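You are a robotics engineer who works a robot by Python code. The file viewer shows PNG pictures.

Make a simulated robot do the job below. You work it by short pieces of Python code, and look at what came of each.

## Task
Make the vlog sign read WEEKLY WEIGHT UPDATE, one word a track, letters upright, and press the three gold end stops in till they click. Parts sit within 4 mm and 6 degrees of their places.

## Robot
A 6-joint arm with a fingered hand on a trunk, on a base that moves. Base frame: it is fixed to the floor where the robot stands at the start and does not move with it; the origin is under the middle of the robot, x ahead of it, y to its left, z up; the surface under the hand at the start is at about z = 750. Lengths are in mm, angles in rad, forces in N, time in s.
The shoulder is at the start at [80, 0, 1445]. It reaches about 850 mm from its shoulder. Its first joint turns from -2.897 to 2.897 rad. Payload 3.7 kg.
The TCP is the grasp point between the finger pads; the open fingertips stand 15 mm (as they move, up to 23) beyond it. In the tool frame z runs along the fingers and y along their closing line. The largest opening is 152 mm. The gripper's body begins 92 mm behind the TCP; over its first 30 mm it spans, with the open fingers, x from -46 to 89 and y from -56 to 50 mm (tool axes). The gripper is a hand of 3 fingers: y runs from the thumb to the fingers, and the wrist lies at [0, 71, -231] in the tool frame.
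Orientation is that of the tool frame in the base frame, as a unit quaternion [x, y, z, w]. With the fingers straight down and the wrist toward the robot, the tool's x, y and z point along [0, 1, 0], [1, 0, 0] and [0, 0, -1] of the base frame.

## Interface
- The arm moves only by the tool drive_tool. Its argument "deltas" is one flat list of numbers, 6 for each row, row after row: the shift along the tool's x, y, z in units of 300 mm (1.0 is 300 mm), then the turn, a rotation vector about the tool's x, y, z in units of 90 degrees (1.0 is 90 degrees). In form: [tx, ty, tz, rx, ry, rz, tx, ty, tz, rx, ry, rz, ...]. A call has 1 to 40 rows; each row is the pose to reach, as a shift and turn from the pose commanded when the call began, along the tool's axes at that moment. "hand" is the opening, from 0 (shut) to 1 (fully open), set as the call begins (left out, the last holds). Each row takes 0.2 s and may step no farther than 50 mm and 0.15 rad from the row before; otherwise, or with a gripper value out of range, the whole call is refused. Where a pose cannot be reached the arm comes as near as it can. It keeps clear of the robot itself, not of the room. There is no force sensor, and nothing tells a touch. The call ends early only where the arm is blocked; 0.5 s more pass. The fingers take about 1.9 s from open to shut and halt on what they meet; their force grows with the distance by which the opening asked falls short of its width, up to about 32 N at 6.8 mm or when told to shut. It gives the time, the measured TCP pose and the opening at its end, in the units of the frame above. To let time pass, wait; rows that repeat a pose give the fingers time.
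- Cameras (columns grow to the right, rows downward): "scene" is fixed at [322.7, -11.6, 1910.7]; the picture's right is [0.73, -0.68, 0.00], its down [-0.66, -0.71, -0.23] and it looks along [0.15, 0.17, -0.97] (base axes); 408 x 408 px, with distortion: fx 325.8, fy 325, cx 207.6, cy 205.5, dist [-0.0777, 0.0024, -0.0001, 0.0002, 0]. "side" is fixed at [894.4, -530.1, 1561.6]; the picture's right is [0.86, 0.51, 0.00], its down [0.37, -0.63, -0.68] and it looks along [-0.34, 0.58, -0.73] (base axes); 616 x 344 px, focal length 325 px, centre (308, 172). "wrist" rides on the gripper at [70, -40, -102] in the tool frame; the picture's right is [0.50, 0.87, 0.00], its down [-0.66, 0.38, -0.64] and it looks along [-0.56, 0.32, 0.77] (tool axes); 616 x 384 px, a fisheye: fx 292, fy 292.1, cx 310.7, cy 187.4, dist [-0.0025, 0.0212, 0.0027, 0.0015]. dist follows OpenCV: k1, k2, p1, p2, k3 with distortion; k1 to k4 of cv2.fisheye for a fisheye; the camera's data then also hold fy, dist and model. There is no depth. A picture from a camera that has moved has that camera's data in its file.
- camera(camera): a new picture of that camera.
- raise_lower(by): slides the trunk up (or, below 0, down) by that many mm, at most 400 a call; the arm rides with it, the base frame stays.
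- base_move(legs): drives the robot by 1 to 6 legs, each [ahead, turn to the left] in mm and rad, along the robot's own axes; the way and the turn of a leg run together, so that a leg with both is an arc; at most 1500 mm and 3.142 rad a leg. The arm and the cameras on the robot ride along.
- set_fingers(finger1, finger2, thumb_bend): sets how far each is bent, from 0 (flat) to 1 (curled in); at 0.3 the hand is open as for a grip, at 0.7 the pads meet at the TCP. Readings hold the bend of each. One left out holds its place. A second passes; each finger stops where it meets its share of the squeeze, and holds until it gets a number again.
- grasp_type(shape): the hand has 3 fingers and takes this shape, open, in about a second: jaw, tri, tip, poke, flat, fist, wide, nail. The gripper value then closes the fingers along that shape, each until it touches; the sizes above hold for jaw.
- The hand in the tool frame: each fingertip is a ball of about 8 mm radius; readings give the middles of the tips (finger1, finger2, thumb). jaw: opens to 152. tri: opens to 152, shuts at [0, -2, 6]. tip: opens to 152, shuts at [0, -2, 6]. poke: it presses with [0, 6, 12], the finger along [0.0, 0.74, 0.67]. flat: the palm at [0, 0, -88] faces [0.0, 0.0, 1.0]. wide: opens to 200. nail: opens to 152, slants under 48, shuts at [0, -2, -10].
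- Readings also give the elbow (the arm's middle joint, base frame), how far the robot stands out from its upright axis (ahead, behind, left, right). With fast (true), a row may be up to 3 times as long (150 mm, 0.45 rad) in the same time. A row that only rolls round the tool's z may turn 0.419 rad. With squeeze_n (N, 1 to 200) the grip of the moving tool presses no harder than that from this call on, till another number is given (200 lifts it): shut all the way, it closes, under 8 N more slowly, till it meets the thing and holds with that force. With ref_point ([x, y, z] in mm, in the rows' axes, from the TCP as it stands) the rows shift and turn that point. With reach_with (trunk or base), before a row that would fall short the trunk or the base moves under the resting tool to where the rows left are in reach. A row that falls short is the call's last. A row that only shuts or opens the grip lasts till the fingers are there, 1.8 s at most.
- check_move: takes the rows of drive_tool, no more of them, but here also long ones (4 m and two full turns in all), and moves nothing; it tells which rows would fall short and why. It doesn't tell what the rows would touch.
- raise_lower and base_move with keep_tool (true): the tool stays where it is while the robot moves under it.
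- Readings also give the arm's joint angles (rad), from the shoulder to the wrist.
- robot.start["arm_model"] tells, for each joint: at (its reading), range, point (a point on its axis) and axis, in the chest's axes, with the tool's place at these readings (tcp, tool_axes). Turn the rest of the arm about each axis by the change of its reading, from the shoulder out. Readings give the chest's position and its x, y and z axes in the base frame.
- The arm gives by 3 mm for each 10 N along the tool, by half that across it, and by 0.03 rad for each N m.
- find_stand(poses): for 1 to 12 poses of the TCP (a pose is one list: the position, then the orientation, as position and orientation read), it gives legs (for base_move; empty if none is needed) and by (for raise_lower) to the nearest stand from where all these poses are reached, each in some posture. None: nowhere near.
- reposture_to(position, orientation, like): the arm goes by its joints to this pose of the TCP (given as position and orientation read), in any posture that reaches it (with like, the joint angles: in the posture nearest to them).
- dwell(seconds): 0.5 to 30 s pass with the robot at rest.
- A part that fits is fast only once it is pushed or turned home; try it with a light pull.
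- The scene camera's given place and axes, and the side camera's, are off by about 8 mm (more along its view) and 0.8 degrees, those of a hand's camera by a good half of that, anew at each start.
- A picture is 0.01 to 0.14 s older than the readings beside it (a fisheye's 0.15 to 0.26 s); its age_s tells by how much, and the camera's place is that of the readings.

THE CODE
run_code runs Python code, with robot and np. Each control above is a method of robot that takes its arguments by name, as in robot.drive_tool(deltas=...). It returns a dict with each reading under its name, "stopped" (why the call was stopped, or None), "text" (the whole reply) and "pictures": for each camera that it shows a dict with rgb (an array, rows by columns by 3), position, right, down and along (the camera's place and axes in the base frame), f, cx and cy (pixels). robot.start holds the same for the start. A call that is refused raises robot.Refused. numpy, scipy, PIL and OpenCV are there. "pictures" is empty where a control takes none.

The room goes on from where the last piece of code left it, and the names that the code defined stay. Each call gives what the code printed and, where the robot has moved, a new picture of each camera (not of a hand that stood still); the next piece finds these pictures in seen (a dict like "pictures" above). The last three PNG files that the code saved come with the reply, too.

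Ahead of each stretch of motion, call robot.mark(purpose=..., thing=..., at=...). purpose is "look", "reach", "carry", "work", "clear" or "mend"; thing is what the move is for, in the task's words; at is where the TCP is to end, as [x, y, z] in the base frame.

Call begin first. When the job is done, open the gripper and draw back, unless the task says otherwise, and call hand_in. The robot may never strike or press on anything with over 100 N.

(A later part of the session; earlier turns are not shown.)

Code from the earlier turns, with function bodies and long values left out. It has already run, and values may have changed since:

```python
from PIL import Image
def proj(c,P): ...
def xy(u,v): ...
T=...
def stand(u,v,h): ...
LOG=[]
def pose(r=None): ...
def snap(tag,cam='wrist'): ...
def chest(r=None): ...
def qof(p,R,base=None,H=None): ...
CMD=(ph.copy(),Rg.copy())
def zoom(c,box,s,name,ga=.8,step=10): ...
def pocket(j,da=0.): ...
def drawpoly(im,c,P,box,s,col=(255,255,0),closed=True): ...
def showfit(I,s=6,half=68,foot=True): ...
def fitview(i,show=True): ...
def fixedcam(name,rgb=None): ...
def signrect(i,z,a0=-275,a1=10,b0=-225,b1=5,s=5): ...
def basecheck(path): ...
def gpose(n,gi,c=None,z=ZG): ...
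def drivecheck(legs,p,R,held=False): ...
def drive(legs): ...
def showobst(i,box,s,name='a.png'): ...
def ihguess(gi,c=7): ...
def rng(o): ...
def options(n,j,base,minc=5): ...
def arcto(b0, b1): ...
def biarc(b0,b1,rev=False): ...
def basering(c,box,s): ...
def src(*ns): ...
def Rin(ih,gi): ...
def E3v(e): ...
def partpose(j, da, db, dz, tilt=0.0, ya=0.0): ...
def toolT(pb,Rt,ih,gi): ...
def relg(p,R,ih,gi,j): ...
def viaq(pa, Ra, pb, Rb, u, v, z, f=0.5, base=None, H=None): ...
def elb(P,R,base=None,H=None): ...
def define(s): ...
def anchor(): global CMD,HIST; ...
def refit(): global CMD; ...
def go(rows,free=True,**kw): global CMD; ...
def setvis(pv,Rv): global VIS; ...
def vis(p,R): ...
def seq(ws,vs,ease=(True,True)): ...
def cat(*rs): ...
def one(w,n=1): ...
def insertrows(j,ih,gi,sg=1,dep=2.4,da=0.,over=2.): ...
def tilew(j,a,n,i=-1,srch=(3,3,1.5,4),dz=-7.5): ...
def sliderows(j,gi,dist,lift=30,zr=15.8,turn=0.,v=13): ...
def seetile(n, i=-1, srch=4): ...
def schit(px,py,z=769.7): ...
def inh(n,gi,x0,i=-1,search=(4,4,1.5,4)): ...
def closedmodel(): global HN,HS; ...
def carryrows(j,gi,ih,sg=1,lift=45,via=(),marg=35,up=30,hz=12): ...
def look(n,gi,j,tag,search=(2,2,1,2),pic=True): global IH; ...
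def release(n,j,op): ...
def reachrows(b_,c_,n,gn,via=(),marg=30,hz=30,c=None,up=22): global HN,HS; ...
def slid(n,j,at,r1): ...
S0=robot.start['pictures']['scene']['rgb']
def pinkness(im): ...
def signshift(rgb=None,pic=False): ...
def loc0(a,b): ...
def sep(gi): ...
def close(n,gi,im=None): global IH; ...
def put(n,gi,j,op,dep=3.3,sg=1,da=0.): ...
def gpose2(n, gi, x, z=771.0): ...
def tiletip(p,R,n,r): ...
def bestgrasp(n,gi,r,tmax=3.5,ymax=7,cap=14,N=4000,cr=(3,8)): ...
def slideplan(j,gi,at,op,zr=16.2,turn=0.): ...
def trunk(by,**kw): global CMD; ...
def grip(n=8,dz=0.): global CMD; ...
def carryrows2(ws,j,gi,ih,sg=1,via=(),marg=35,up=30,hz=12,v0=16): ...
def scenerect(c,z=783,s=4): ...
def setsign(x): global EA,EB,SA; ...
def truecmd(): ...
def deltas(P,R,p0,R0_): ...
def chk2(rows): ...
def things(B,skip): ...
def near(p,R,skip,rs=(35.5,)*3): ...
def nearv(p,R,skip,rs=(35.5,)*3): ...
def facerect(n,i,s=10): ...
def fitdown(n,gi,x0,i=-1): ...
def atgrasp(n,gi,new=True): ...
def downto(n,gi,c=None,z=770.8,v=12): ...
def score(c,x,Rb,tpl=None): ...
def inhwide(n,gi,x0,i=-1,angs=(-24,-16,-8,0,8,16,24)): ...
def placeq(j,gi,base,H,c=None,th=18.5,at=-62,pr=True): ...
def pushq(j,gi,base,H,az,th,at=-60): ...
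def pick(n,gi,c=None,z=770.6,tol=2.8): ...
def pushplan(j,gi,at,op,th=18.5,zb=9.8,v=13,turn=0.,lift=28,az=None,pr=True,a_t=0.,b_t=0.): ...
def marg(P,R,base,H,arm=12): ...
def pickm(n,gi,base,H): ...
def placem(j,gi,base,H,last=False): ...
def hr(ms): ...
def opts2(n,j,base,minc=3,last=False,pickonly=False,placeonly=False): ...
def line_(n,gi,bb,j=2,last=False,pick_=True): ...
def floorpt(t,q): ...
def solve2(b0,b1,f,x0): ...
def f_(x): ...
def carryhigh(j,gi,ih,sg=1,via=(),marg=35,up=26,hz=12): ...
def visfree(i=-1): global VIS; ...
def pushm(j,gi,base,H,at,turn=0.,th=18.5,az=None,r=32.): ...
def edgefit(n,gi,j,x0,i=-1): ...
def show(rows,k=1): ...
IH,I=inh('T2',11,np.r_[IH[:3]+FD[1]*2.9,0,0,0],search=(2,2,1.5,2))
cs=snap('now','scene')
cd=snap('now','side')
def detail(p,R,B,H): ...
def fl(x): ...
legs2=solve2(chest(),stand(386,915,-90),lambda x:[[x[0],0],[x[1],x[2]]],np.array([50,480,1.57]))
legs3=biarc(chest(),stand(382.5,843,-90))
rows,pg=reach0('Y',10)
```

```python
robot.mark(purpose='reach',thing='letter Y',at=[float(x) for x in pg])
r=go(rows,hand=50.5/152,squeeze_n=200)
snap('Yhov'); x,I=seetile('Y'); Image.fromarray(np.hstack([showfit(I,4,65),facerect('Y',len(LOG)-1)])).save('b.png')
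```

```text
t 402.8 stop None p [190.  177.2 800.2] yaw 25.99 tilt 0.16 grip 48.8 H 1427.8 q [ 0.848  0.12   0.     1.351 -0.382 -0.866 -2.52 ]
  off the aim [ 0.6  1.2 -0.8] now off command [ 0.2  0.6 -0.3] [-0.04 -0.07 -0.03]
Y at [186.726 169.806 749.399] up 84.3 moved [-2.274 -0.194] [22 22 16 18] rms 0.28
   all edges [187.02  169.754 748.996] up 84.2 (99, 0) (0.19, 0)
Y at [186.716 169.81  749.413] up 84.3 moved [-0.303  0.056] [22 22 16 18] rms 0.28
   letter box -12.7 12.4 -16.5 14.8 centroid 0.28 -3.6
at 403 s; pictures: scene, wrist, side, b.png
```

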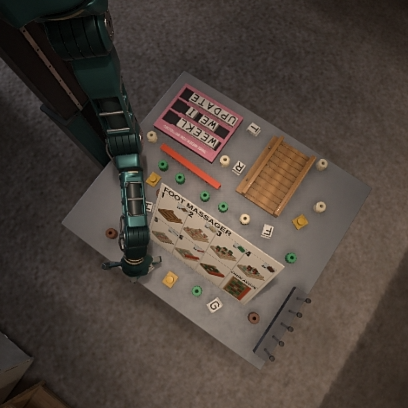

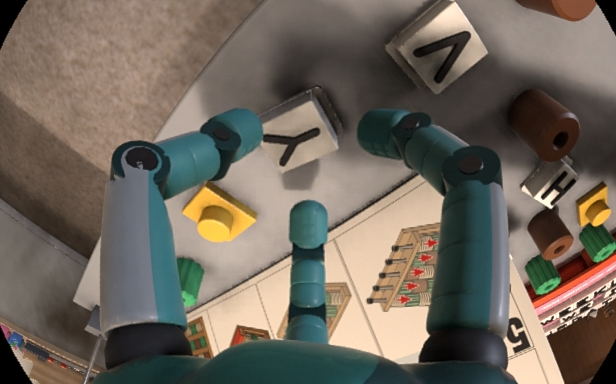

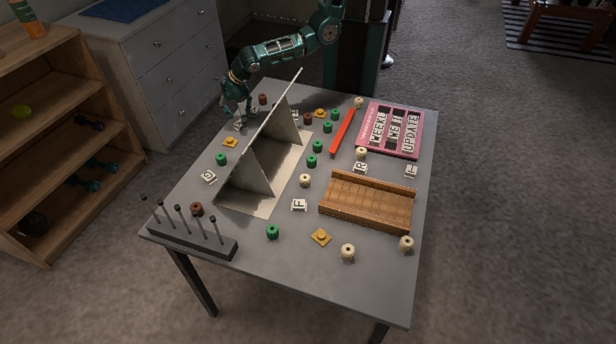

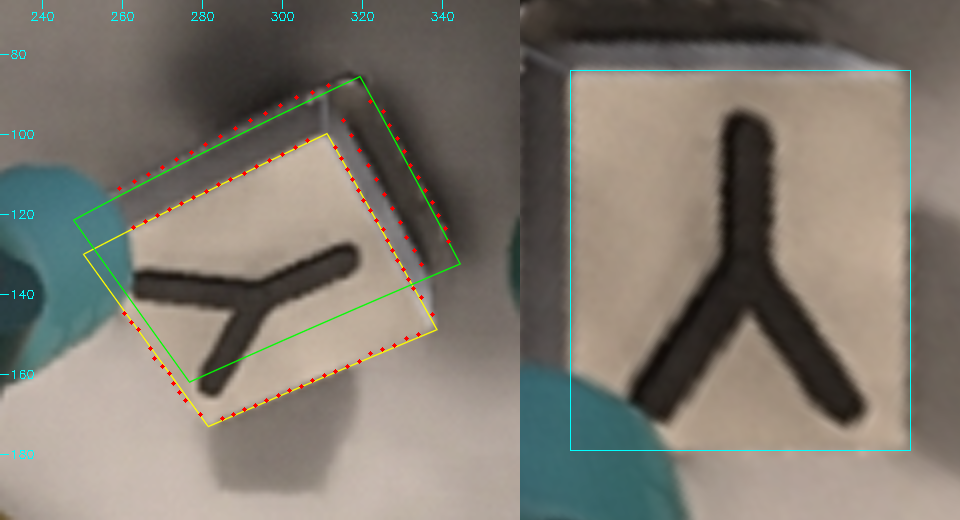

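```python
T['Y'][2]+=180; BL=chest()
for gi in (4,2):
  for H in (1428,1450,1474):
    ih=np.r_[ihguess(gi,20)[:2],18,0,0,0]
    print(gi,H,np.round(placem(0,gi,BL,H,True)[:2],2),placem(0,gi,BL,H,True)[2],'push',pushm(0,gi,BL,H,-40),pushm(0,gi,BL,H,-40,turn=20),pushm(0,gi,BL,H,-40,turn=-20),'sg+',[round(float(marg(*toolT(*partpose(0,0,1.6,dz,7),ih,gi),BL,H)[0]),2) for dz in (0,12,42)],'sg-',[round(float(marg(*toolT(*partpose(0,0,-1.6,dz,-7),ih,gi),BL,H)[0]),2) for dz in (0,12,42)])
print(gpose('Y',4,z=771),CMD)
```

```text
4 1428 [0.11 0.94] -1 back push [0.36, 0.29, 0.23] [0.25, 0.2, 0.13] [0.49, 0.41, 0.35] sg+ [0.05, 0.01, -0.09] sg- [0.19, 0.16, 0.06]
4 1450 [0.18 0.89] -1 back push [0.44, 0.37, 0.31] [0.33, 0.28, 0.21] [0.57, 0.49, 0.42] sg+ [0.13, 0.08, -0.02] sg- [0.27, 0.23, 0.13]
4 1474 [0.26 0.84] -1 back push [0.53, 0.46, 0.39] [0.42, 0.37, 0.3] [0.65, 0.57, 0.51] sg+ [0.22, 0.17, 0.06] sg- [0.35, 0.31, 0.21]
2 1428 [0.56 1.61] +1 back push [0.73, 0.67, 0.61] [0.62, 0.54, 0.48] [0.4, 0.67, 0.63] sg+ [0.63, 0.6, 0.51] sg- [0.64, 0.63, 0.56]
2 1450 [0.63 1.55] +1 back push [0.82, 0.75, 0.69] [0.7, 0.62, 0.55] [0.42, 0.69, 0.65] sg+ [0.7, 0.66, 0.58] sg- [0.67, 0.65, 0.62]
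2 1474 [0.7  1.49] +1 back push [0.84, 0.83, 0.77] [0.78, 0.7, 0.64] [0.44, 0.72, 0.67] sg+ [0.77, 0.73, 0.65] sg- [0.7, 0.68, 0.64]
(array([187.628, 175.723, 771.   ]), array([[-0.41 ,  0.912,  0.   ],
       [ 0.912,  0.41 ,  0.   ],
       [ 0.   ,  0.   , -1.   ]])) (array([189.819, 176.647, 800.453]), array([[-0.439,  0.899,  0.001],
       [ 0.899,  0.439,  0.001],
       [ 0.001,  0.002, -1.   ]]))
at 403 s; pictures: none, as the robot has not moved
```

```python
ok=pick('Y',4); print(ok)
```

```text
t 403.8 stop None p [187.4 175.8 771. ] yaw 24.08 tilt 0.36 grip 48.8 H 1427.8 q [ 0.845  0.159  0.     1.183 -0.469 -0.757 -2.398]
  off the aim [-0.1  0.3  0.5] now off command [0.  0.2 0.3] [ 0.02  0.17 -0.11]
in hand frame [-6.442 -1.758 22.193] [-0.1 -0.2  0.2] expected [-6.518 -1.95  21.318] (85, 0) (0.25, 0) 79
t 404.9 stop None p [187.5 175.9 771. ] yaw 24.08 tilt 0.36 grip 31.8 H 1427.8 q [ 0.845  0.157  0.     1.185 -0.468 -0.757 -2.398]
  off the aim [0.1 0.3 0.3] now off command [0.1 0.3 0.3] [ 0.02  0.17 -0.11]
tips [[17.5, 10.0, 6.5], [-25.2, 14.2, 7.7], [-0.2, -27.7, 7.0]] [0.64, 0.59, 0.61]
  waiting [[13.2, 8.2, 4.5], [-22.6, 13.3, 5.8], [0.1, -26.2, 6.1]] sep 45.6
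held: [-7.295 -4.325 19.747] [-1.5  1.9  0.9] (51, 79) (0.23, 0.15)
True
at 406 s; pictures: scene, wrist, side, b.png
```

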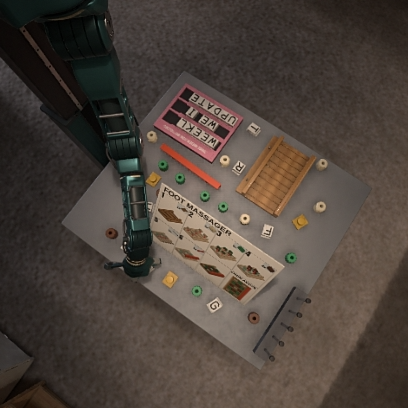

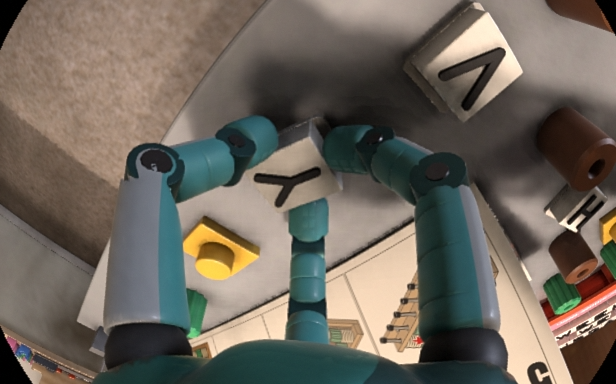

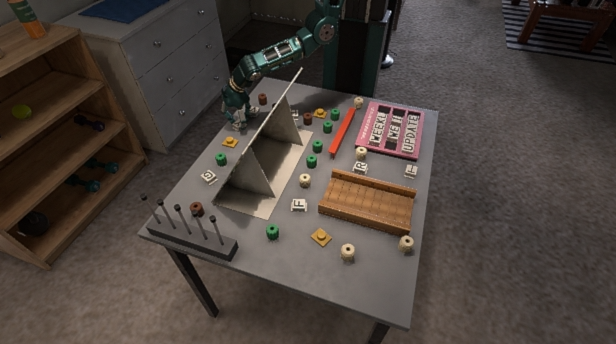

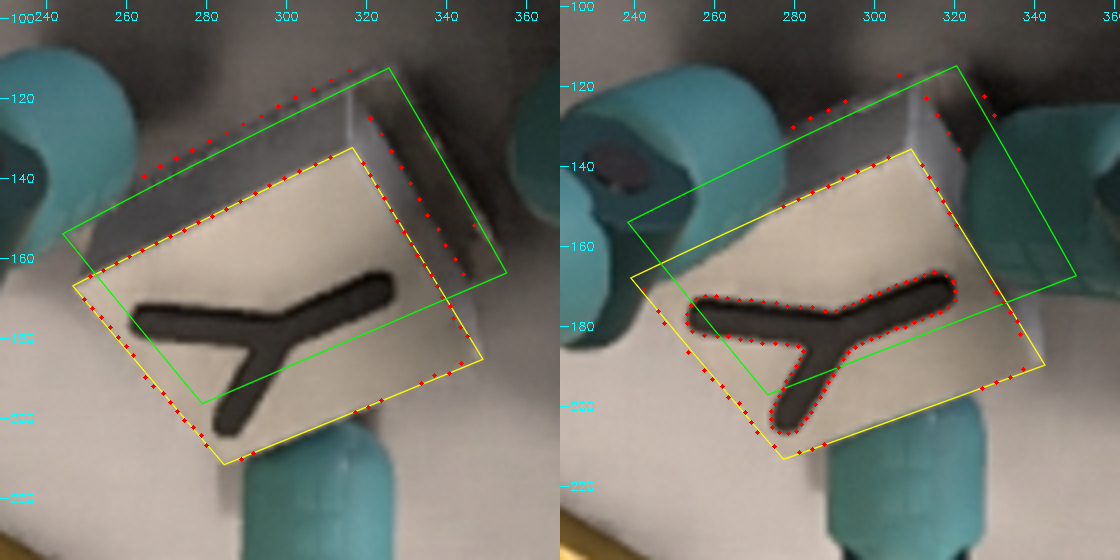

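```python
robot.mark(purpose='carry',thing='letter Y',at=[float(x) for x in pocket(0)+[0,0,15]])
r=trunk(42); print(r['fingertips'])
snap('Yup'); IH,I=inh('Y',4,IH); Image.fromarray(showfit(I,5,80)).save('b.png')
rows=carryhigh(0,4,IH,sg=-1,via=[(300,735,850)]); show(rows); chk2(rows)
```

```text
t 406.7 stop None p [187.2 176.7 814.6] yaw 24.08 tilt 0.36 grip 32.2 H 1468.7 q [ 0.845  0.155  0.     1.192 -0.466 -0.763 -2.402]
  off the aim [-0.2  1.1  1.9]
[[13.2, 8.2, 4.5], [-22.6, 13.3, 5.8], [0.1, -26.2, 6.1]]
held: [-7.43  -4.506 19.577] [-1.7  2.5  0.6] (52, 79) (0.19, 0.18)
transit: clearance [10. 30. 38. 35. 35. 34. 18. 35. 37. 39. 25.] min 10 max tilt 36 z [813. 845. 859. 875. 848. 830.] q6 -2.40>0.87 lim 0.05
[[68, 531, 816, 135, -62, 0, 64, -236], [76, 545, 822, 127, -54, 1, 71, -229], [87, 564, 830, 117, -43, 2, 81, -220], [99, 582, 837, 108, -32, 3, 89, -211], [113, 601, 842, 99, -22, 4, 78, -202], [129, 618, 845, 90, -13, 6, 68, -194], [147, 634, 847, 82, -3, 7, 59, -186], [168, 646, 850, 74, 7, 10, 49, -178], [191, 655, 852, 67, 18, 13, 41, -171], [217, 659, 855, 60, 29, 17, 32, -164], [245, 661, 858, 54, 40, 21, 25, -159], [272, 664, 862, 50, 50, 26, 18, -156], [303, 658, 867, 45, 60, 32, 11, -149], [341, 635, 874, 29, 66, 36, 6, -130], [378, 611, 877, 8, 57, 36, 5, -104], [417, 590, 873, 0, 29, 34, 5, -72], [457, 574, 864, 15, 2, 29, 5, -40], [500, 573, 855, 37, -12, 23, 5, -12], [528, 605, 849, 36, -24, 20, 7, 6], [541, 648, 849, 30, -41, 17, 7, 23], [553, 690, 848, 38, -55, 13, 7, 45], [564, 733, 843, 55, -56, 9, 10, 66], [573, 769, 835, 68, -46, 6, 13, 80], [576, 789, 829, 73, -38, 4, 16, 87], [576, 789, 815, 74, -35, 4, 20, 84], [576, 789, 804, 75, -31, 4, 24, 82], [576, 789, 804, 75, -31, 4, 24, 82]]
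27 rows: every row is in reach
at 407 s; pictures: scene, wrist, side, b.png
```

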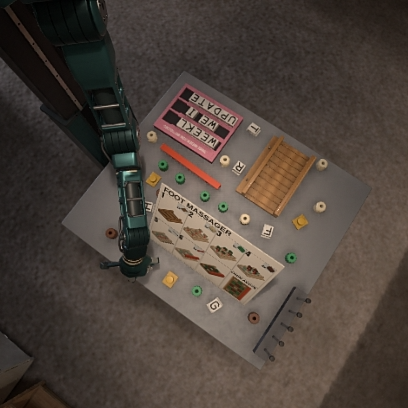

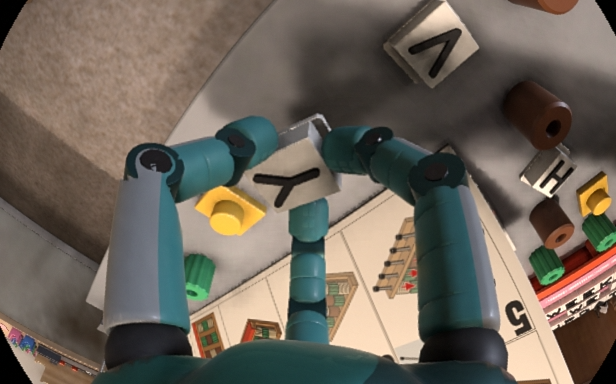

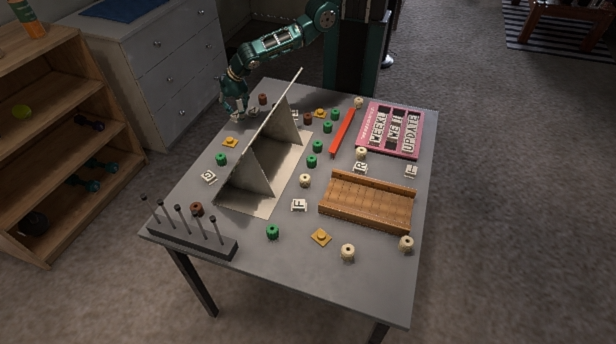

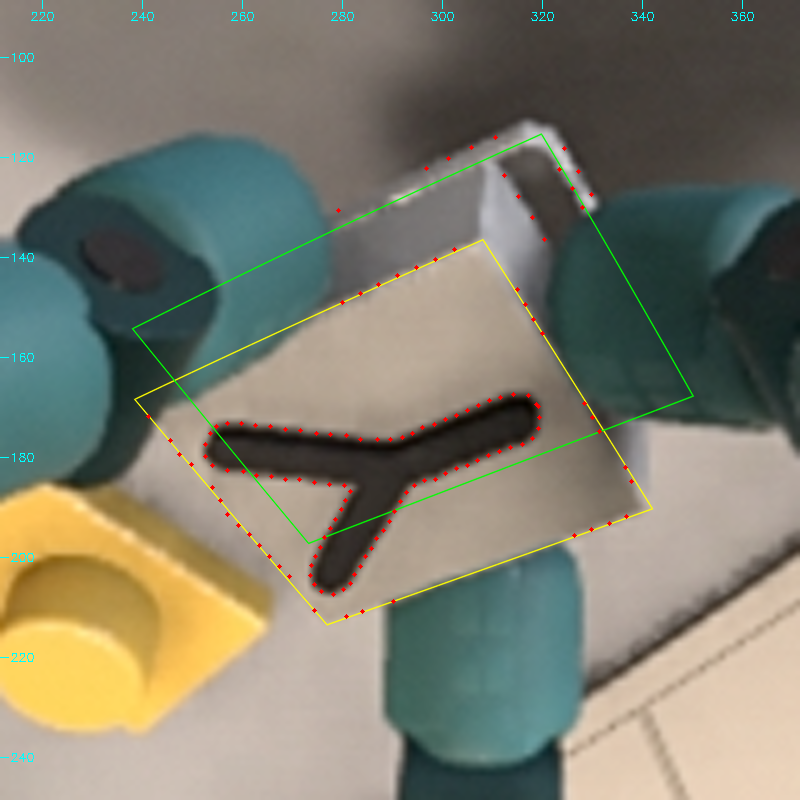

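```python
define('''
def pathclr(rows,held=True,H=None):
    P,R=rows; n=len(P); q,ok,sh,el,W,fa=ikv(P,R,chest(),np.full(n,Hc() if H is None else H)); B,rad=spheres(P,R,sh,el,W,fa,held); X=B.reshape(-1,3); D=obst(X); D['floor']=X[:,2]-782
    names=HN+(['held']*len(HELD) if held else [])+['up%d'%i for i in range(6)]+['fo%d'%i for i in range(7)]; out=[]
    for k,v in D.items():
        c=v.reshape(n,-1)-rad; i,j=np.unravel_index(c.argmin(),c.shape)
        if c.min()<45: out.append('%s %.0f (row %d, %s)'%(k,c.min(),i,names[j]))
    print('   ok' if ok.all() else '   NOT OK','lim %.2f'%limv(q).min(),'; '.join(out))
''')
pathclr(rows)
cands=[]
for via in ([(250,720,850,.1),(430,680,850,.35)],[(330,700,850,.15)],[(200,690,850,.1),(380,680,850,.2),(520,620,850,.7)],[(120,650,850,.6),(330,680,850,1.2)]):
    try:
        rw=carryhigh(0,4,IH,sg=-1,via=via,marg=40); pathclr(rw); print(len(rw[0])); cands.append(rw)
    except Exception as e: print('fail',e); cands.append(None)
```

```text
ok lim 0.05 card 18 (row 15, fl0.3); bar 35 (row 17, held); roll 36 (row 7, held); floor -1 (row 25, held)
transit: clearance [10. 36. 45. 41. 60. 32. 88. 65. 52. 43. 25.] min 10 max tilt 61 z [813. 871. 937. 907. 865. 830.] q6 -2.40>0.87 lim 0.05
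   ok lim 0.05 card 27 (row 12, fl0.3); roll 39 (row 2, held); floor -1 (row 24, held)
26
transit: clearance [10. 38. 63. 31. 62. 44. 40. 42. 43. 42. 25.] min 10 max tilt 55 z [813. 928. 880. 855. 854. 830.] q6 -2.40>0.87 lim 0.04
   ok lim 0.04 card 21 (row 11, fl0.3); floor -1 (row 27, held)
29
transit: clearance [10. 31. 46. 60. 71. 45. 40. 40. 42. 42. 25.] min 10 max tilt 50 z [813. 884. 891. 854. 853. 830.] q6 -2.40>0.87 lim 0.05
   ok lim 0.05 card 22 (row 11, fl0.3); roll 38 (row 2, held); floor -1 (row 25, held)
27
transit: clearance [10. 32. 42. 44. 40. 40. 41. 46. 31. 44. 25.] min 10 max tilt 32 z [813. 846. 855. 854. 858. 830.] q6 -2.40>0.87 lim 0.05
   ok lim 0.05 card 20 (row 24, fl0.7); bar 37 (row 26, held); roll 40 (row 13, held); floor -1 (row 36, held)
38
at 407 s; pictures: none, as the robot has not moved
```

```python
import time
define('''
def carryN(j,gi,ih,sg=1,via=(),marg=35,up=26,hz=12,N=17,wt=1.,v=45):
    closedmodel(); h=toolT(*partpose(j,0,1.6*sg,hz,7*sg),ih,gi); b=(h[0]+[0,0,up],h[1])
    P,RR=transit(*CMD,*b,held=True,via=[viaq(*CMD,*b,*v_) for v_ in via],marg=marg,N=N,wt=wt); return hold(timed([(P,RR,v),(*line(*b,*h),14)]))
''')
t0=time.time(); cands=[]
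for via in ([(300,735,850)],[(200,690,850,.1),(380,680,850,.2),(520,620,850,.7)]):
    rw=carryN(0,4,IH,-1,via,marg=40,N=21); pathclr(rw); print(len(rw[0]),time.time()-t0); cands.append(rw); show(rw,2)
```

```text
transit: clearance [10. 31. 43. 40. 41. 40. 49. 45. 43. 40. 25.] min 10 max tilt 43 z [813. 847. 849. 882. 854. 830.] q6 -2.40>0.87 lim 0.05
   ok lim 0.05 card 25 (row 18, fl0.3); bar 42 (row 21, held); roll 40 (row 9, held); floor -1 (row 29, held)
31 49.32091283798218
[[66, 529, 816, 136, -63, 0, 64, -236], [77, 554, 831, 124, -51, 2, 82, -218], [97, 584, 845, 111, -35, 2, 79, -198], [126, 618, 849, 92, -14, 3, 61, -177], [170, 651, 852, 64, 17, 3, 43, -154], [231, 670, 849, 34, 44, 5, 25, -125], [286, 664, 852, 21, 56, 14, 10, -107], [318, 648, 858, 30, 63, 27, 5, -111], [364, 627, 874, 26, 84, 41, 5, -114], [429, 569, 886, 0, 28, 36, 5, -49], [498, 545, 873, 34, -10, 28, 10, -9], [522, 608, 855, 30, -32, 19, 7, 13], [555, 690, 848, 45, -53, 12, 8, 59], [573, 770, 836, 69, -45, 5, 13, 84], [576, 789, 815, 74, -35, 4, 20, 84], [576, 789, 804, 75, -31, 4, 24, 82]]
transit: clearance [10. 31. 39. 62. 35. 93. 52. 42. 40. 40. 25.] min 10 max tilt 68 z [813. 856. 974. 863. 849. 830.] q6 -2.40>0.87 lim 0.05
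   ok lim 0.05 card 29 (row 14, fl0.3); roll 34 (row 2, held); floor -1 (row 30, held)
32 96.65124416351318
[[71, 537, 816, 129, -56, 0, 63, -238], [109, 599, 835, 85, -7, 2, 71, -229], [169, 661, 852, 49, 52, 7, 74, -224], [252, 683, 862, 31, 99, 19, 59, -226], [317, 681, 884, 37, 116, 35, 52, -238], [375, 677, 912, 45, 124, 50, 31, -248], [430, 658, 949, 24, 110, 64, 11, -233], [495, 614, 974, 3, 35, 67, 5, -178], [568, 576, 951, 44, -5, 57, 15, -136], [595, 580, 905, 49, -17, 42, 26, -102], [592, 615, 866, 50, -32, 28, 22, -60], [578, 670, 851, 57, -43, 18, 6, -14], [574, 723, 848, 62, -56, 14, 5, 34], [575, 764, 845, 70, -45, 8, 6, 70], [576, 789, 829, 73, -38, 4, 16, 87], [576, 789, 804, 75, -31, 4, 24, 82]]
at 407 s; pictures: none, as the robot has not moved
```

```python
cS=fixedcam('scene',cs['rgb']); cD=fixedcam('side',cd['rgb'])
Wc=np.r_[xy(298.5,581),1015]
print(proj(cS,Wc[None]),proj(cD,Wc[None]))
a=zoom(cS,[140,160,200,220],8,None); b=zoom(cD,[272,45,332,105],8,None)
drawpoly(a,cS,[np.r_[xy(150,581),751],Wc,np.r_[xy(298.5,162),1015]],np.array([140,160,200,220]),8,closed=False); drawpoly(b,cD,[np.r_[xy(150,581),751],Wc,np.r_[xy(298.5,162),1015]],np.array([272,45,332,105]),8,closed=False)
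Image.fromarray(np.hstack([a,b])).save('a.png'); chk2(cands[0])
```

```text
[[161.486 182.244]] [[302.017  67.056]]
31 rows: would fall short: row 19, 20, 21, 22, 23, 24, 25, 26, 27, 28, 29, 30, 31 (row 19: the arm would meet the robot's body; short by 27.0 mm and 0.07 rad; another posture of the arm reaches the last pose; with reach_with the robot looks for a place from which the rows are in reach)
at 407 s; pictures: scene, wrist, side, a.png
```

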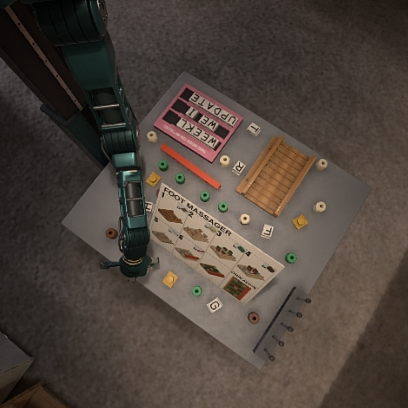

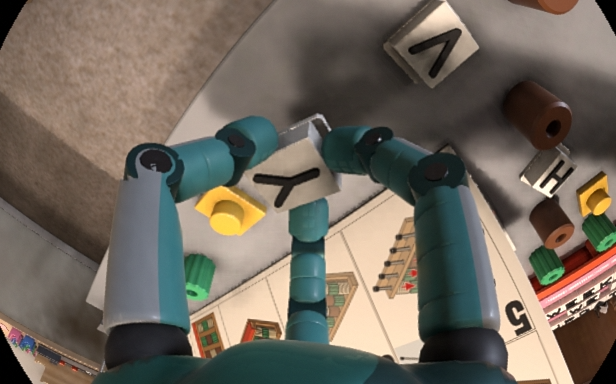

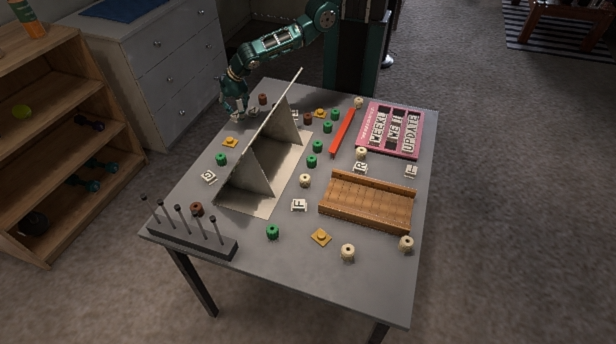

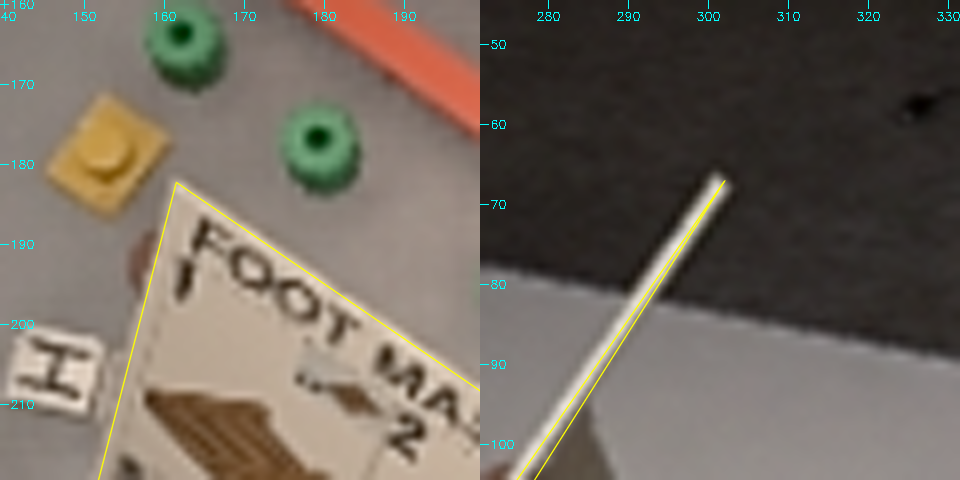

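```python
t0=time.time(); cands=[]
for via in ([(130,520,1000,0),(300,520,1100,0.05),(470,520,1000,.3),(550,640,880,.7)],):
    rw=carryN(0,4,IH,-1,via,marg=45,N=13); pathclr(rw); print(len(rw[0]),time.time()-t0); cands.append(rw); show(rw,1); chk2(rw)
```

```text
transit: clearance [10. 65. 60. 44. 46. 53. 62. 80. 51. 44. 25.] min 10 max tilt 18 z [ 813. 1002. 1088.  965.  864.  830.] q6 -2.40>0.87 lim 0.05
   ok lim 0.05 card 44 (row 10, held); floor -1 (row 25, held)
27 8.596547842025757
[[71, 521, 826, 135, -58, 0, 60, -240], [86, 515, 852, 126, -45, 1, 59, -241], [108, 509, 888, 115, -31, 1, 58, -242], [131, 503, 925, 109, -22, 2, 58, -242], [153, 497, 962, 106, -17, 3, 58, -242], [177, 492, 999, 107, -15, 4, 46, -242], [203, 488, 1033, 110, -14, 6, 33, -241], [234, 484, 1064, 115, -12, 7, 21, -239], [271, 482, 1085, 118, -8, 10, 11, -235], [314, 483, 1090, 107, -1, 12, 6, -223], [354, 490, 1076, 84, 1, 14, 5, -205], [384, 502, 1047, 59, -6, 15, 5, -183], [408, 517, 1014, 39, -15, 15, 5, -161], [428, 535, 979, 26, -25, 15, 5, -138], [448, 554, 946, 18, -36, 16, 5, -114], [468, 578, 915, 14, -47, 17, 5, -89], [487, 606, 889, 14, -59, 17, 5, -61], [503, 637, 871, 17, -72, 18, 5, -33], [517, 669, 861, 26, -82, 17, 5, -5], [531, 699, 855, 39, -84, 16, 5, 22], [545, 729, 851, 53, -77, 12, 5, 47], [559, 757, 843, 64, -62, 9, 9, 67], [570, 778, 834, 71, -47, 5, 13, 81], [576, 789, 828, 73, -38, 4, 16, 87], [576, 789, 815, 74, -34, 4, 20, 84], [576, 789, 804, 75, -31, 4, 24, 82], [576, 789, 804, 75, -31, 4, 24, 82]]
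27 rows: every row is in reach
at 407 s; pictures: scene, wrist, side
```

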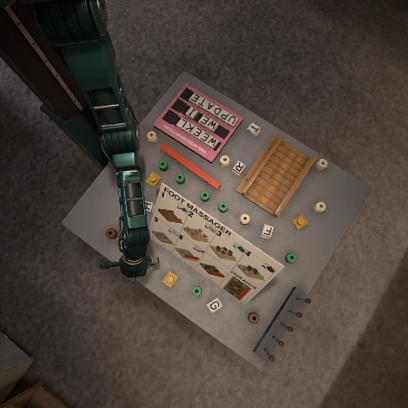

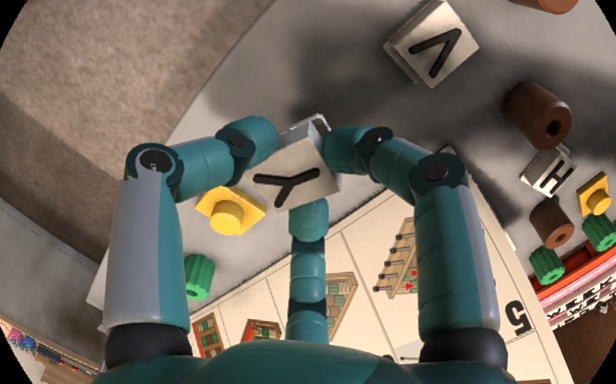

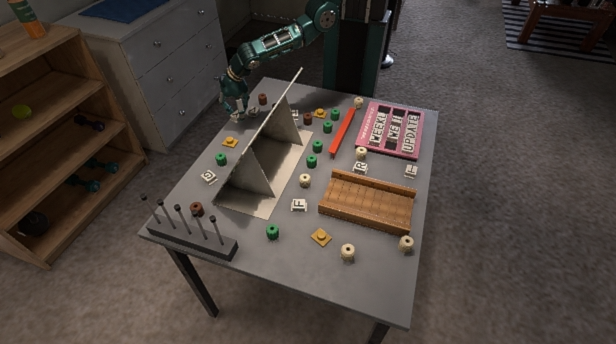

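```python
r=go(cands[0]); print(r['fingertips'])
d=look('Y',4,0,'hov')
```

```text
t 412.6 stop None p [638.2 533.5 803.3] yaw 312.54 tilt 4.07 grip 31.5 H 1468.7 q [-1.408 -0.199  0.     1.55   0.527 -1.759  0.826]
  off the aim [-1.3  1.4 -0.8] now off command [-0.4  0.3 -0.2] [-0.18 -0.13  0.04]
[[13.5, 8.0, 6.0], [-22.6, 13.3, 5.8], [0.5, -25.7, 6.0]]
view 126 296 pts rms 0.28 corr [ 0.47  -2.627 -0.952  0.004 -0.001  0.003] sd [0.069 0.053 0.101]
held: [-7.847 -4.041 20.184] [-1.8  1.4  0.8] (61, 79) (0.32, 0.17)
part vs pocket: along -1.54 across -0.69 above rim 9.92 | rot about along -6.2 across 0.7 yaw 0.2 | TCP above rim 30.7
at 413 s; pictures: scene, wrist, side, b.png
```

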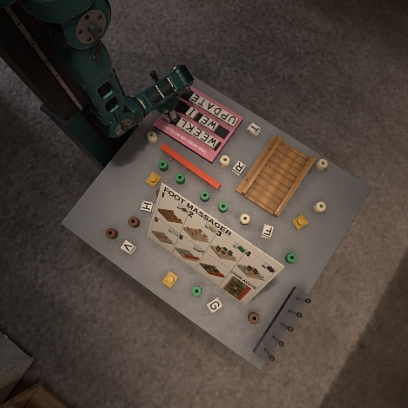

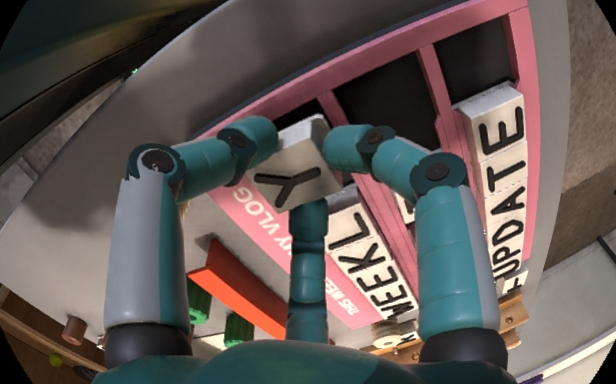

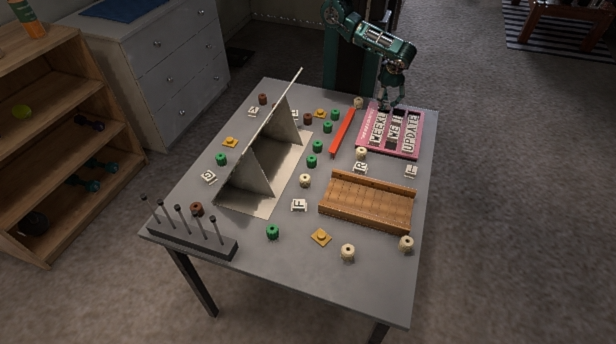

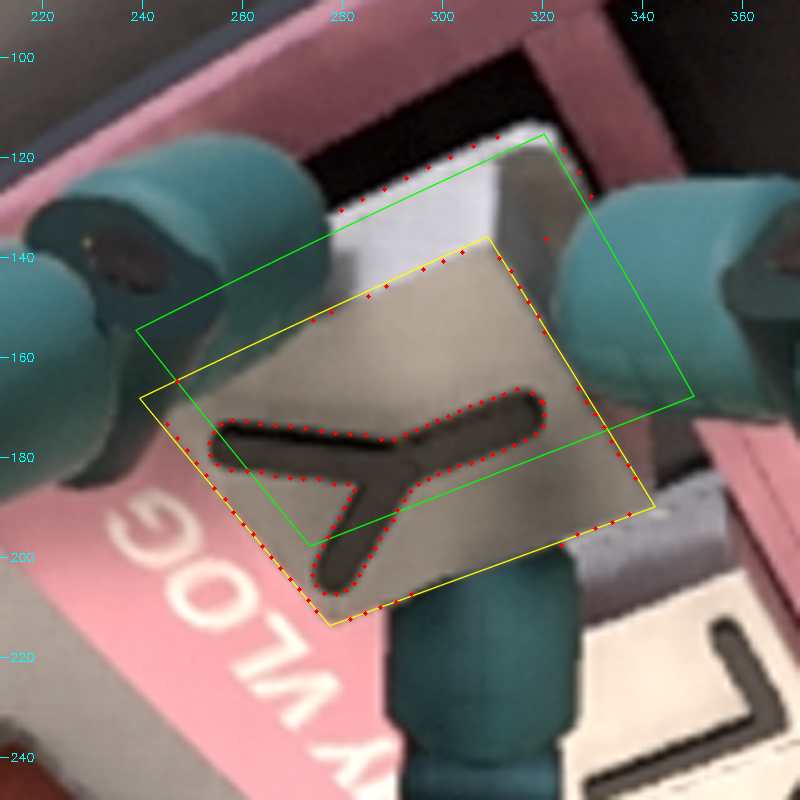

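```python
x=put('Y',4,0,47,dep=3.6,sg=-1)
```

```text
t 414.9 stop None p [638.2 534.3 791.7] yaw 312.07 tilt 2.20 grip 32.0 H 1468.7 q [-1.414 -0.108  0.     1.395  0.534 -1.789  0.86 ]
  off the aim [-0.7 -0.3  2.6] now off command [-0.7 -0.3  2.6] [-0.14 -0.19 -0.2 ]
[[14.3, 7.7, 4.7], [-22.6, 13.3, 5.8], [0.9, -26.2, 5.2]]
view 127 281 pts rms 0.21 corr [ 0.761 -1.965 -0.947  0.005  0.     0.002] sd [0.059 0.052 0.087]
held: [-7.453 -4.119 19.907] [-1.9  2.1  0.2] (59, 79) (0.29, 0.16)
part vs pocket: along -0.28 across 0.65 above rim -1.61 | rot about along -0.8 across -0.3 yaw 0.3 | TCP above rim 18.0
t 416.2 stop None p [638.4 534.3 791.7] yaw 312.07 tilt 2.20 grip 45.6 H 1468.7 q [-1.414 -0.108  0.     1.395  0.534 -1.789  0.862]
  off the aim [-0.5 -0.3  2.6] now off command [-0.5 -0.3  2.6] [-0.14 -0.19 -0.2 ]
[[27.2, 15.5, 7.5], [-27.8, 16.0, 5.8], [0.0, -31.7, 5.9]]
view 128 314 pts rms 0.24 corr [ 0.742 -1.941 -1.039  0.005 -0.     0.002] sd [0.052 0.052 0.084]
Y in track: along -0.3 across 0.7 z -7.7 rot [0.  0.5 0.4] (88, 79) (0.25, 0.2)
at 416 s; pictures: scene, wrist, side, b.png
```

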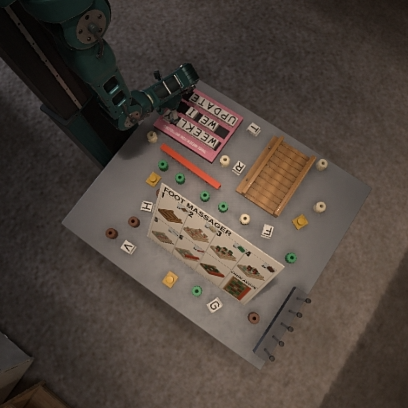

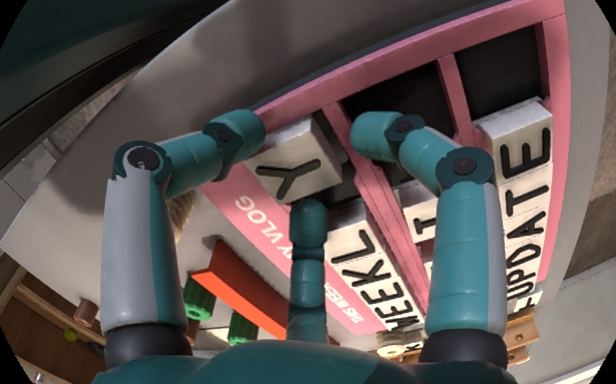

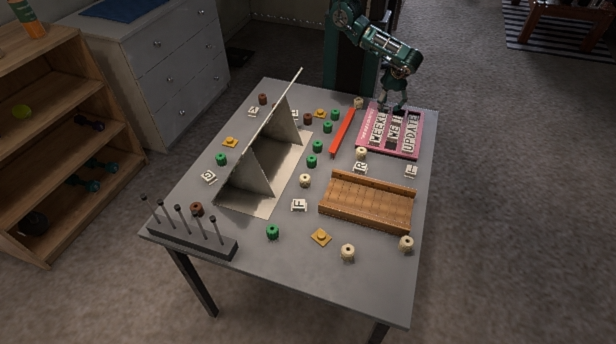

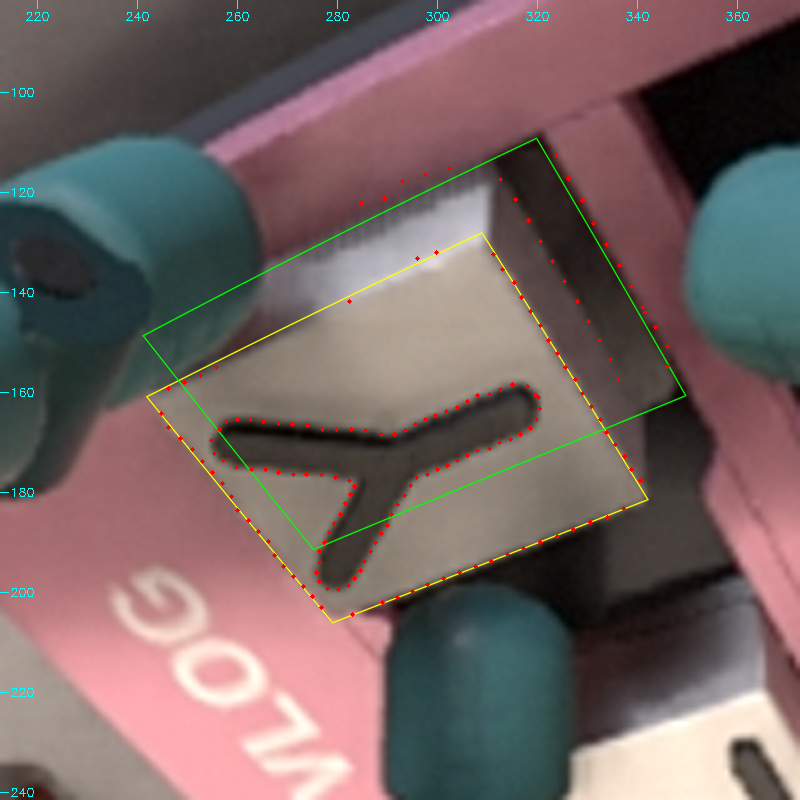

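```python
print(qof(*CMD),qof(*pose()))
for turn in (0,-20):
    r1,b_,c_=pushplan(0,4,-39.5,47,turn=turn,v=9); chk2(r1); show(r1); print([qof(p,R).round(2).tolist() for p,R in list(zip(*r1))[::3]])
```

```text
[-1.414 -0.102  0.     1.383  0.534 -1.787  0.857] [-1.414 -0.11   0.     1.403  0.534 -1.793  0.866]
now [[0, -40, 11], [-28, 7, 12], [27, 7, 13]]
    [[0, -42, 15], [-27, 5, 15], [27, 5, 11]]
    [[1, -44, 20], [-27, 3, 21], [27, 2, 11]]
    [[2, -46, 25], [-25, 1, 25], [27, 0, 10]]
    [[-4, -46, 25], [-31, 1, 25], [21, 0, 10]]
    [[-40, -46, 25], [-67, 1, 25], [-15, 0, 10]]
10 rows: every row is in reach
[[577, 792, 791, 79, -20, 5, 31, 94], [579, 793, 794, 82, -37, 12, 41, 104], [581, 795, 797, 89, -49, 18, 51, 116], [581, 789, 797, 87, -50, 18, 50, 113], [581, 781, 797, 85, -51, 18, 49, 109], [581, 773, 797, 83, -51, 18, 47, 106], [581, 765, 797, 81, -52, 18, 46, 102], [581, 757, 797, 79, -52, 18, 45, 98], [581, 753, 797, 78, -52, 18, 44, 96], [581, 753, 797, 78, -52, 18, 44, 96]]
[[-1.51, -0.16, 0.0, 1.48, 0.49, -1.7, 0.94], [-1.72, -0.25, 0.0, 1.6, 0.35, -1.51, 1.13], [-1.6, -0.25, 0.0, 1.6, 0.32, -1.55, 1.02], [-1.54, -0.25, 0.0, 1.6, 0.31, -1.56, 0.96]]
now [[0, -40, 11], [-28, 7, 12], [27, 7, 13]]
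    [[-4, -39, 13], [-27, 10, 14], [27, 6, 11]]
    [[-7, -38, 17], [-26, 13, 19], [27, 4, 11]]
    [[-10, -37, 22], [-24, 16, 22], [27, 2, 11]]
    [[-12, -35, 25], [-22, 19, 25], [27, 0, 10]]
    [[-18, -35, 25], [-28, 19, 25], [21, 0, 10]]
    [[-54, -35, 25], [-64, 19, 25], [-15, 0, 10]]
11 rows: every row is in reach
[[575, 791, 790, 78, -19, 4, 32, 98], [574, 791, 793, 79, -35, 9, 42, 113], [573, 791, 795, 83, -48, 14, 53, 129], [572, 791, 797, 90, -56, 19, 63, 147], [572, 785, 797, 88, -57, 19, 62, 144], [572, 777, 797, 86, -58, 19, 61, 140], [572, 769, 797, 83, -58, 19, 59, 137], [572, 761, 797, 81, -58, 19, 58, 133], [572, 753, 797, 78, -58, 19, 56, 129], [572, 749, 797, 77, -58, 19, 56, 127], [572, 749, 797, 77, -58, 19, 56, 127]]
[[-1.47, -0.16, 0.0, 1.46, 0.52, -1.69, 0.98], [-1.74, -0.27, 0.0, 1.61, 0.38, -1.37, 1.47], [-1.63, -0.27, 0.0, 1.62, 0.38, -1.41, 1.37], [-1.52, -0.27, 0.0, 1.62, 0.36, -1.45, 1.27]]
at 416 s; pictures: scene, wrist, side
```

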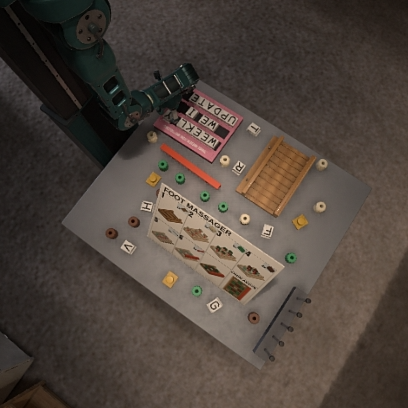

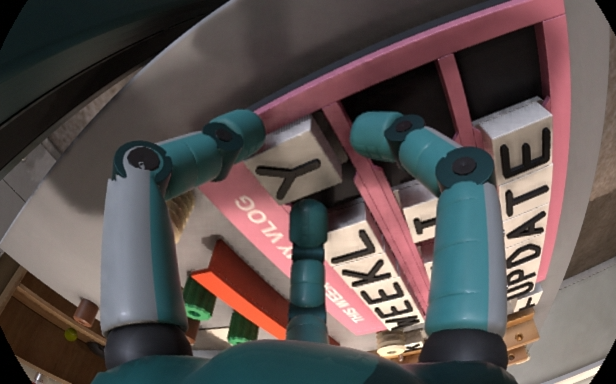

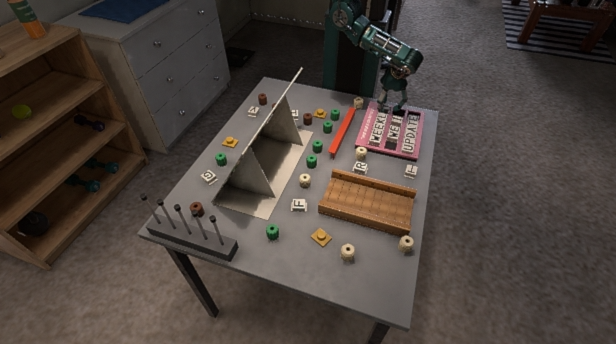

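```python
visfree()
r1,b_,c_=pushplan(0,4,-39.3,47,turn=0,v=9,zb=10.4)
robot.mark(purpose='work',thing='letter Y',at=[float(x) for x in b_[0]])
ok=slid('Y',0,-39.3,r1); print(ok); x=signshift()
```

```text
now [[1, -40, 9], [-27, 7, 10], [28, 7, 11]]
    [[1, -43, 15], [-27, 4, 16], [27, 5, 12]]
    [[1, -45, 21], [-26, 3, 21], [27, 2, 12]]
    [[2, -46, 26], [-25, 1, 26], [27, 0, 11]]
    [[-4, -46, 25], [-31, 1, 25], [21, 0, 10]]
    [[-40, -46, 25], [-67, 1, 25], [-15, 0, 10]]
t 418.3 stop None p [651.7 497.8 800.2] yaw 311.84 tilt 18.85 grip 45.7 H 1468.7 q [-1.545 -0.257  0.     1.62   0.307 -1.571  0.977]
  off the aim [0.1 0.7 0.9] now off command [0.1 0.7 0.9] [-0.17 -0.04  0.06]
[[26.9, 15.7, 7.2], [-27.8, 16.0, 5.8], [0.0, -31.7, 5.9]]
view 129 256 pts rms 0.30 corr [-0.58  -0.38  -0.389  0.003 -0.001  0.001] sd [0.051 0.058 0.075]
Y in track: along -38.1 across 0.3 z -7.8 rot [-0.9  2.   0.4] (75, 77) (0.22, 0.35)
True
sign shift since start: along -4.7 across 2.3 turn 0.73 deg
at 418 s; pictures: scene, wrist, side, c.png
```

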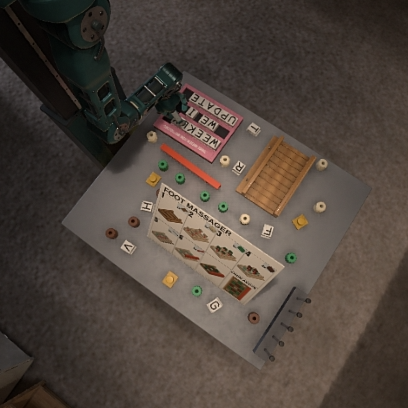

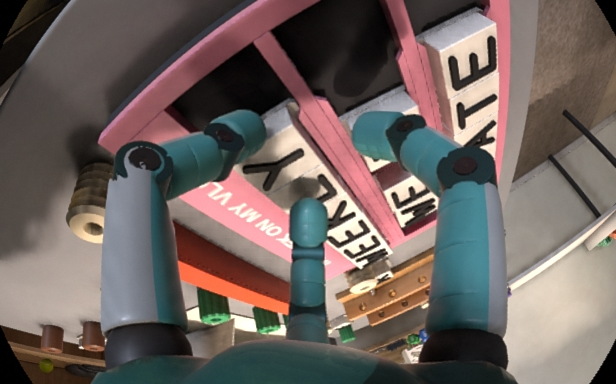

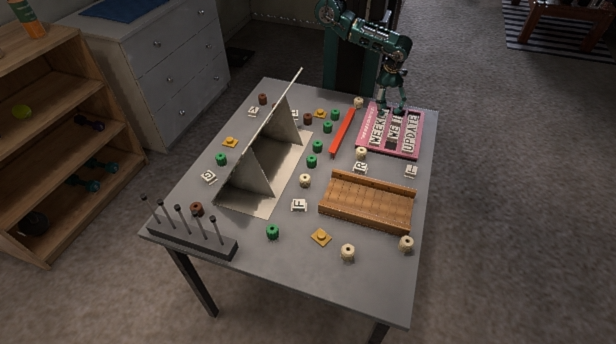

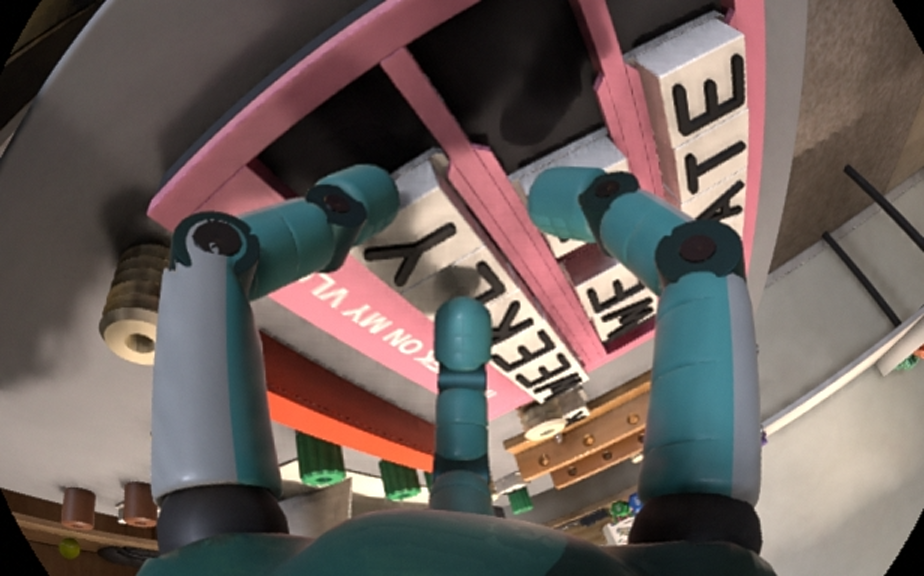

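```python
snap('Yslid2'); i=len(LOG)-1; pv,Rv=fitview(i); x,I=tilew(0,-38.5,'Y',srch=(3,3,1,2))
Image.fromarray(signrect(i,783.3,a0=-160,a1=10,b0=-215,b1=-20,s=5)).save('a.png')
Image.fromarray(scenerect(fixedcam('scene',robot.camera(camera='scene')['pictures']['scene']['rgb']),s=3)).save('b.png')
# G's face as the scene camera sees it
define('''
def scenetile(n,rgb,s=6):
    c=fixedcam('scene',rgb); t=T[n]; A,B=np.meshgrid(np.arange(-28,28,1/s),np.arange(32,-32,-1/s)); q=proj(c,np.stack([A,B,0*A+19.5],-1)@tileR(np.radians(t[2])).T+[t[0],t[1],751]).astype(np.float32)
    im=cv2.remap(g(rgb,.8),q[...,0],q[...,1],cv2.INTER_CUBIC); cv2.rectangle(im,(11*s,13*s),(45*s,51*s),(0,255,255),1); return im
''')
Image.fromarray(np.hstack([scenetile(n,S0) for n in ('G','H','T1','Y')])).save('c.png')
```

```text
view 130 257 pts rms 0.32 corr [-0.562 -0.337 -0.335  0.003 -0.     0.002] sd [0.051 0.058 0.075]
Y in track: along -38.0 across 0.3 z -7.7 rot [-0.8  2.   0.4] (74, 78) (0.21, 0.35)
at 418 s; pictures: a.png, b.png, c.png
```

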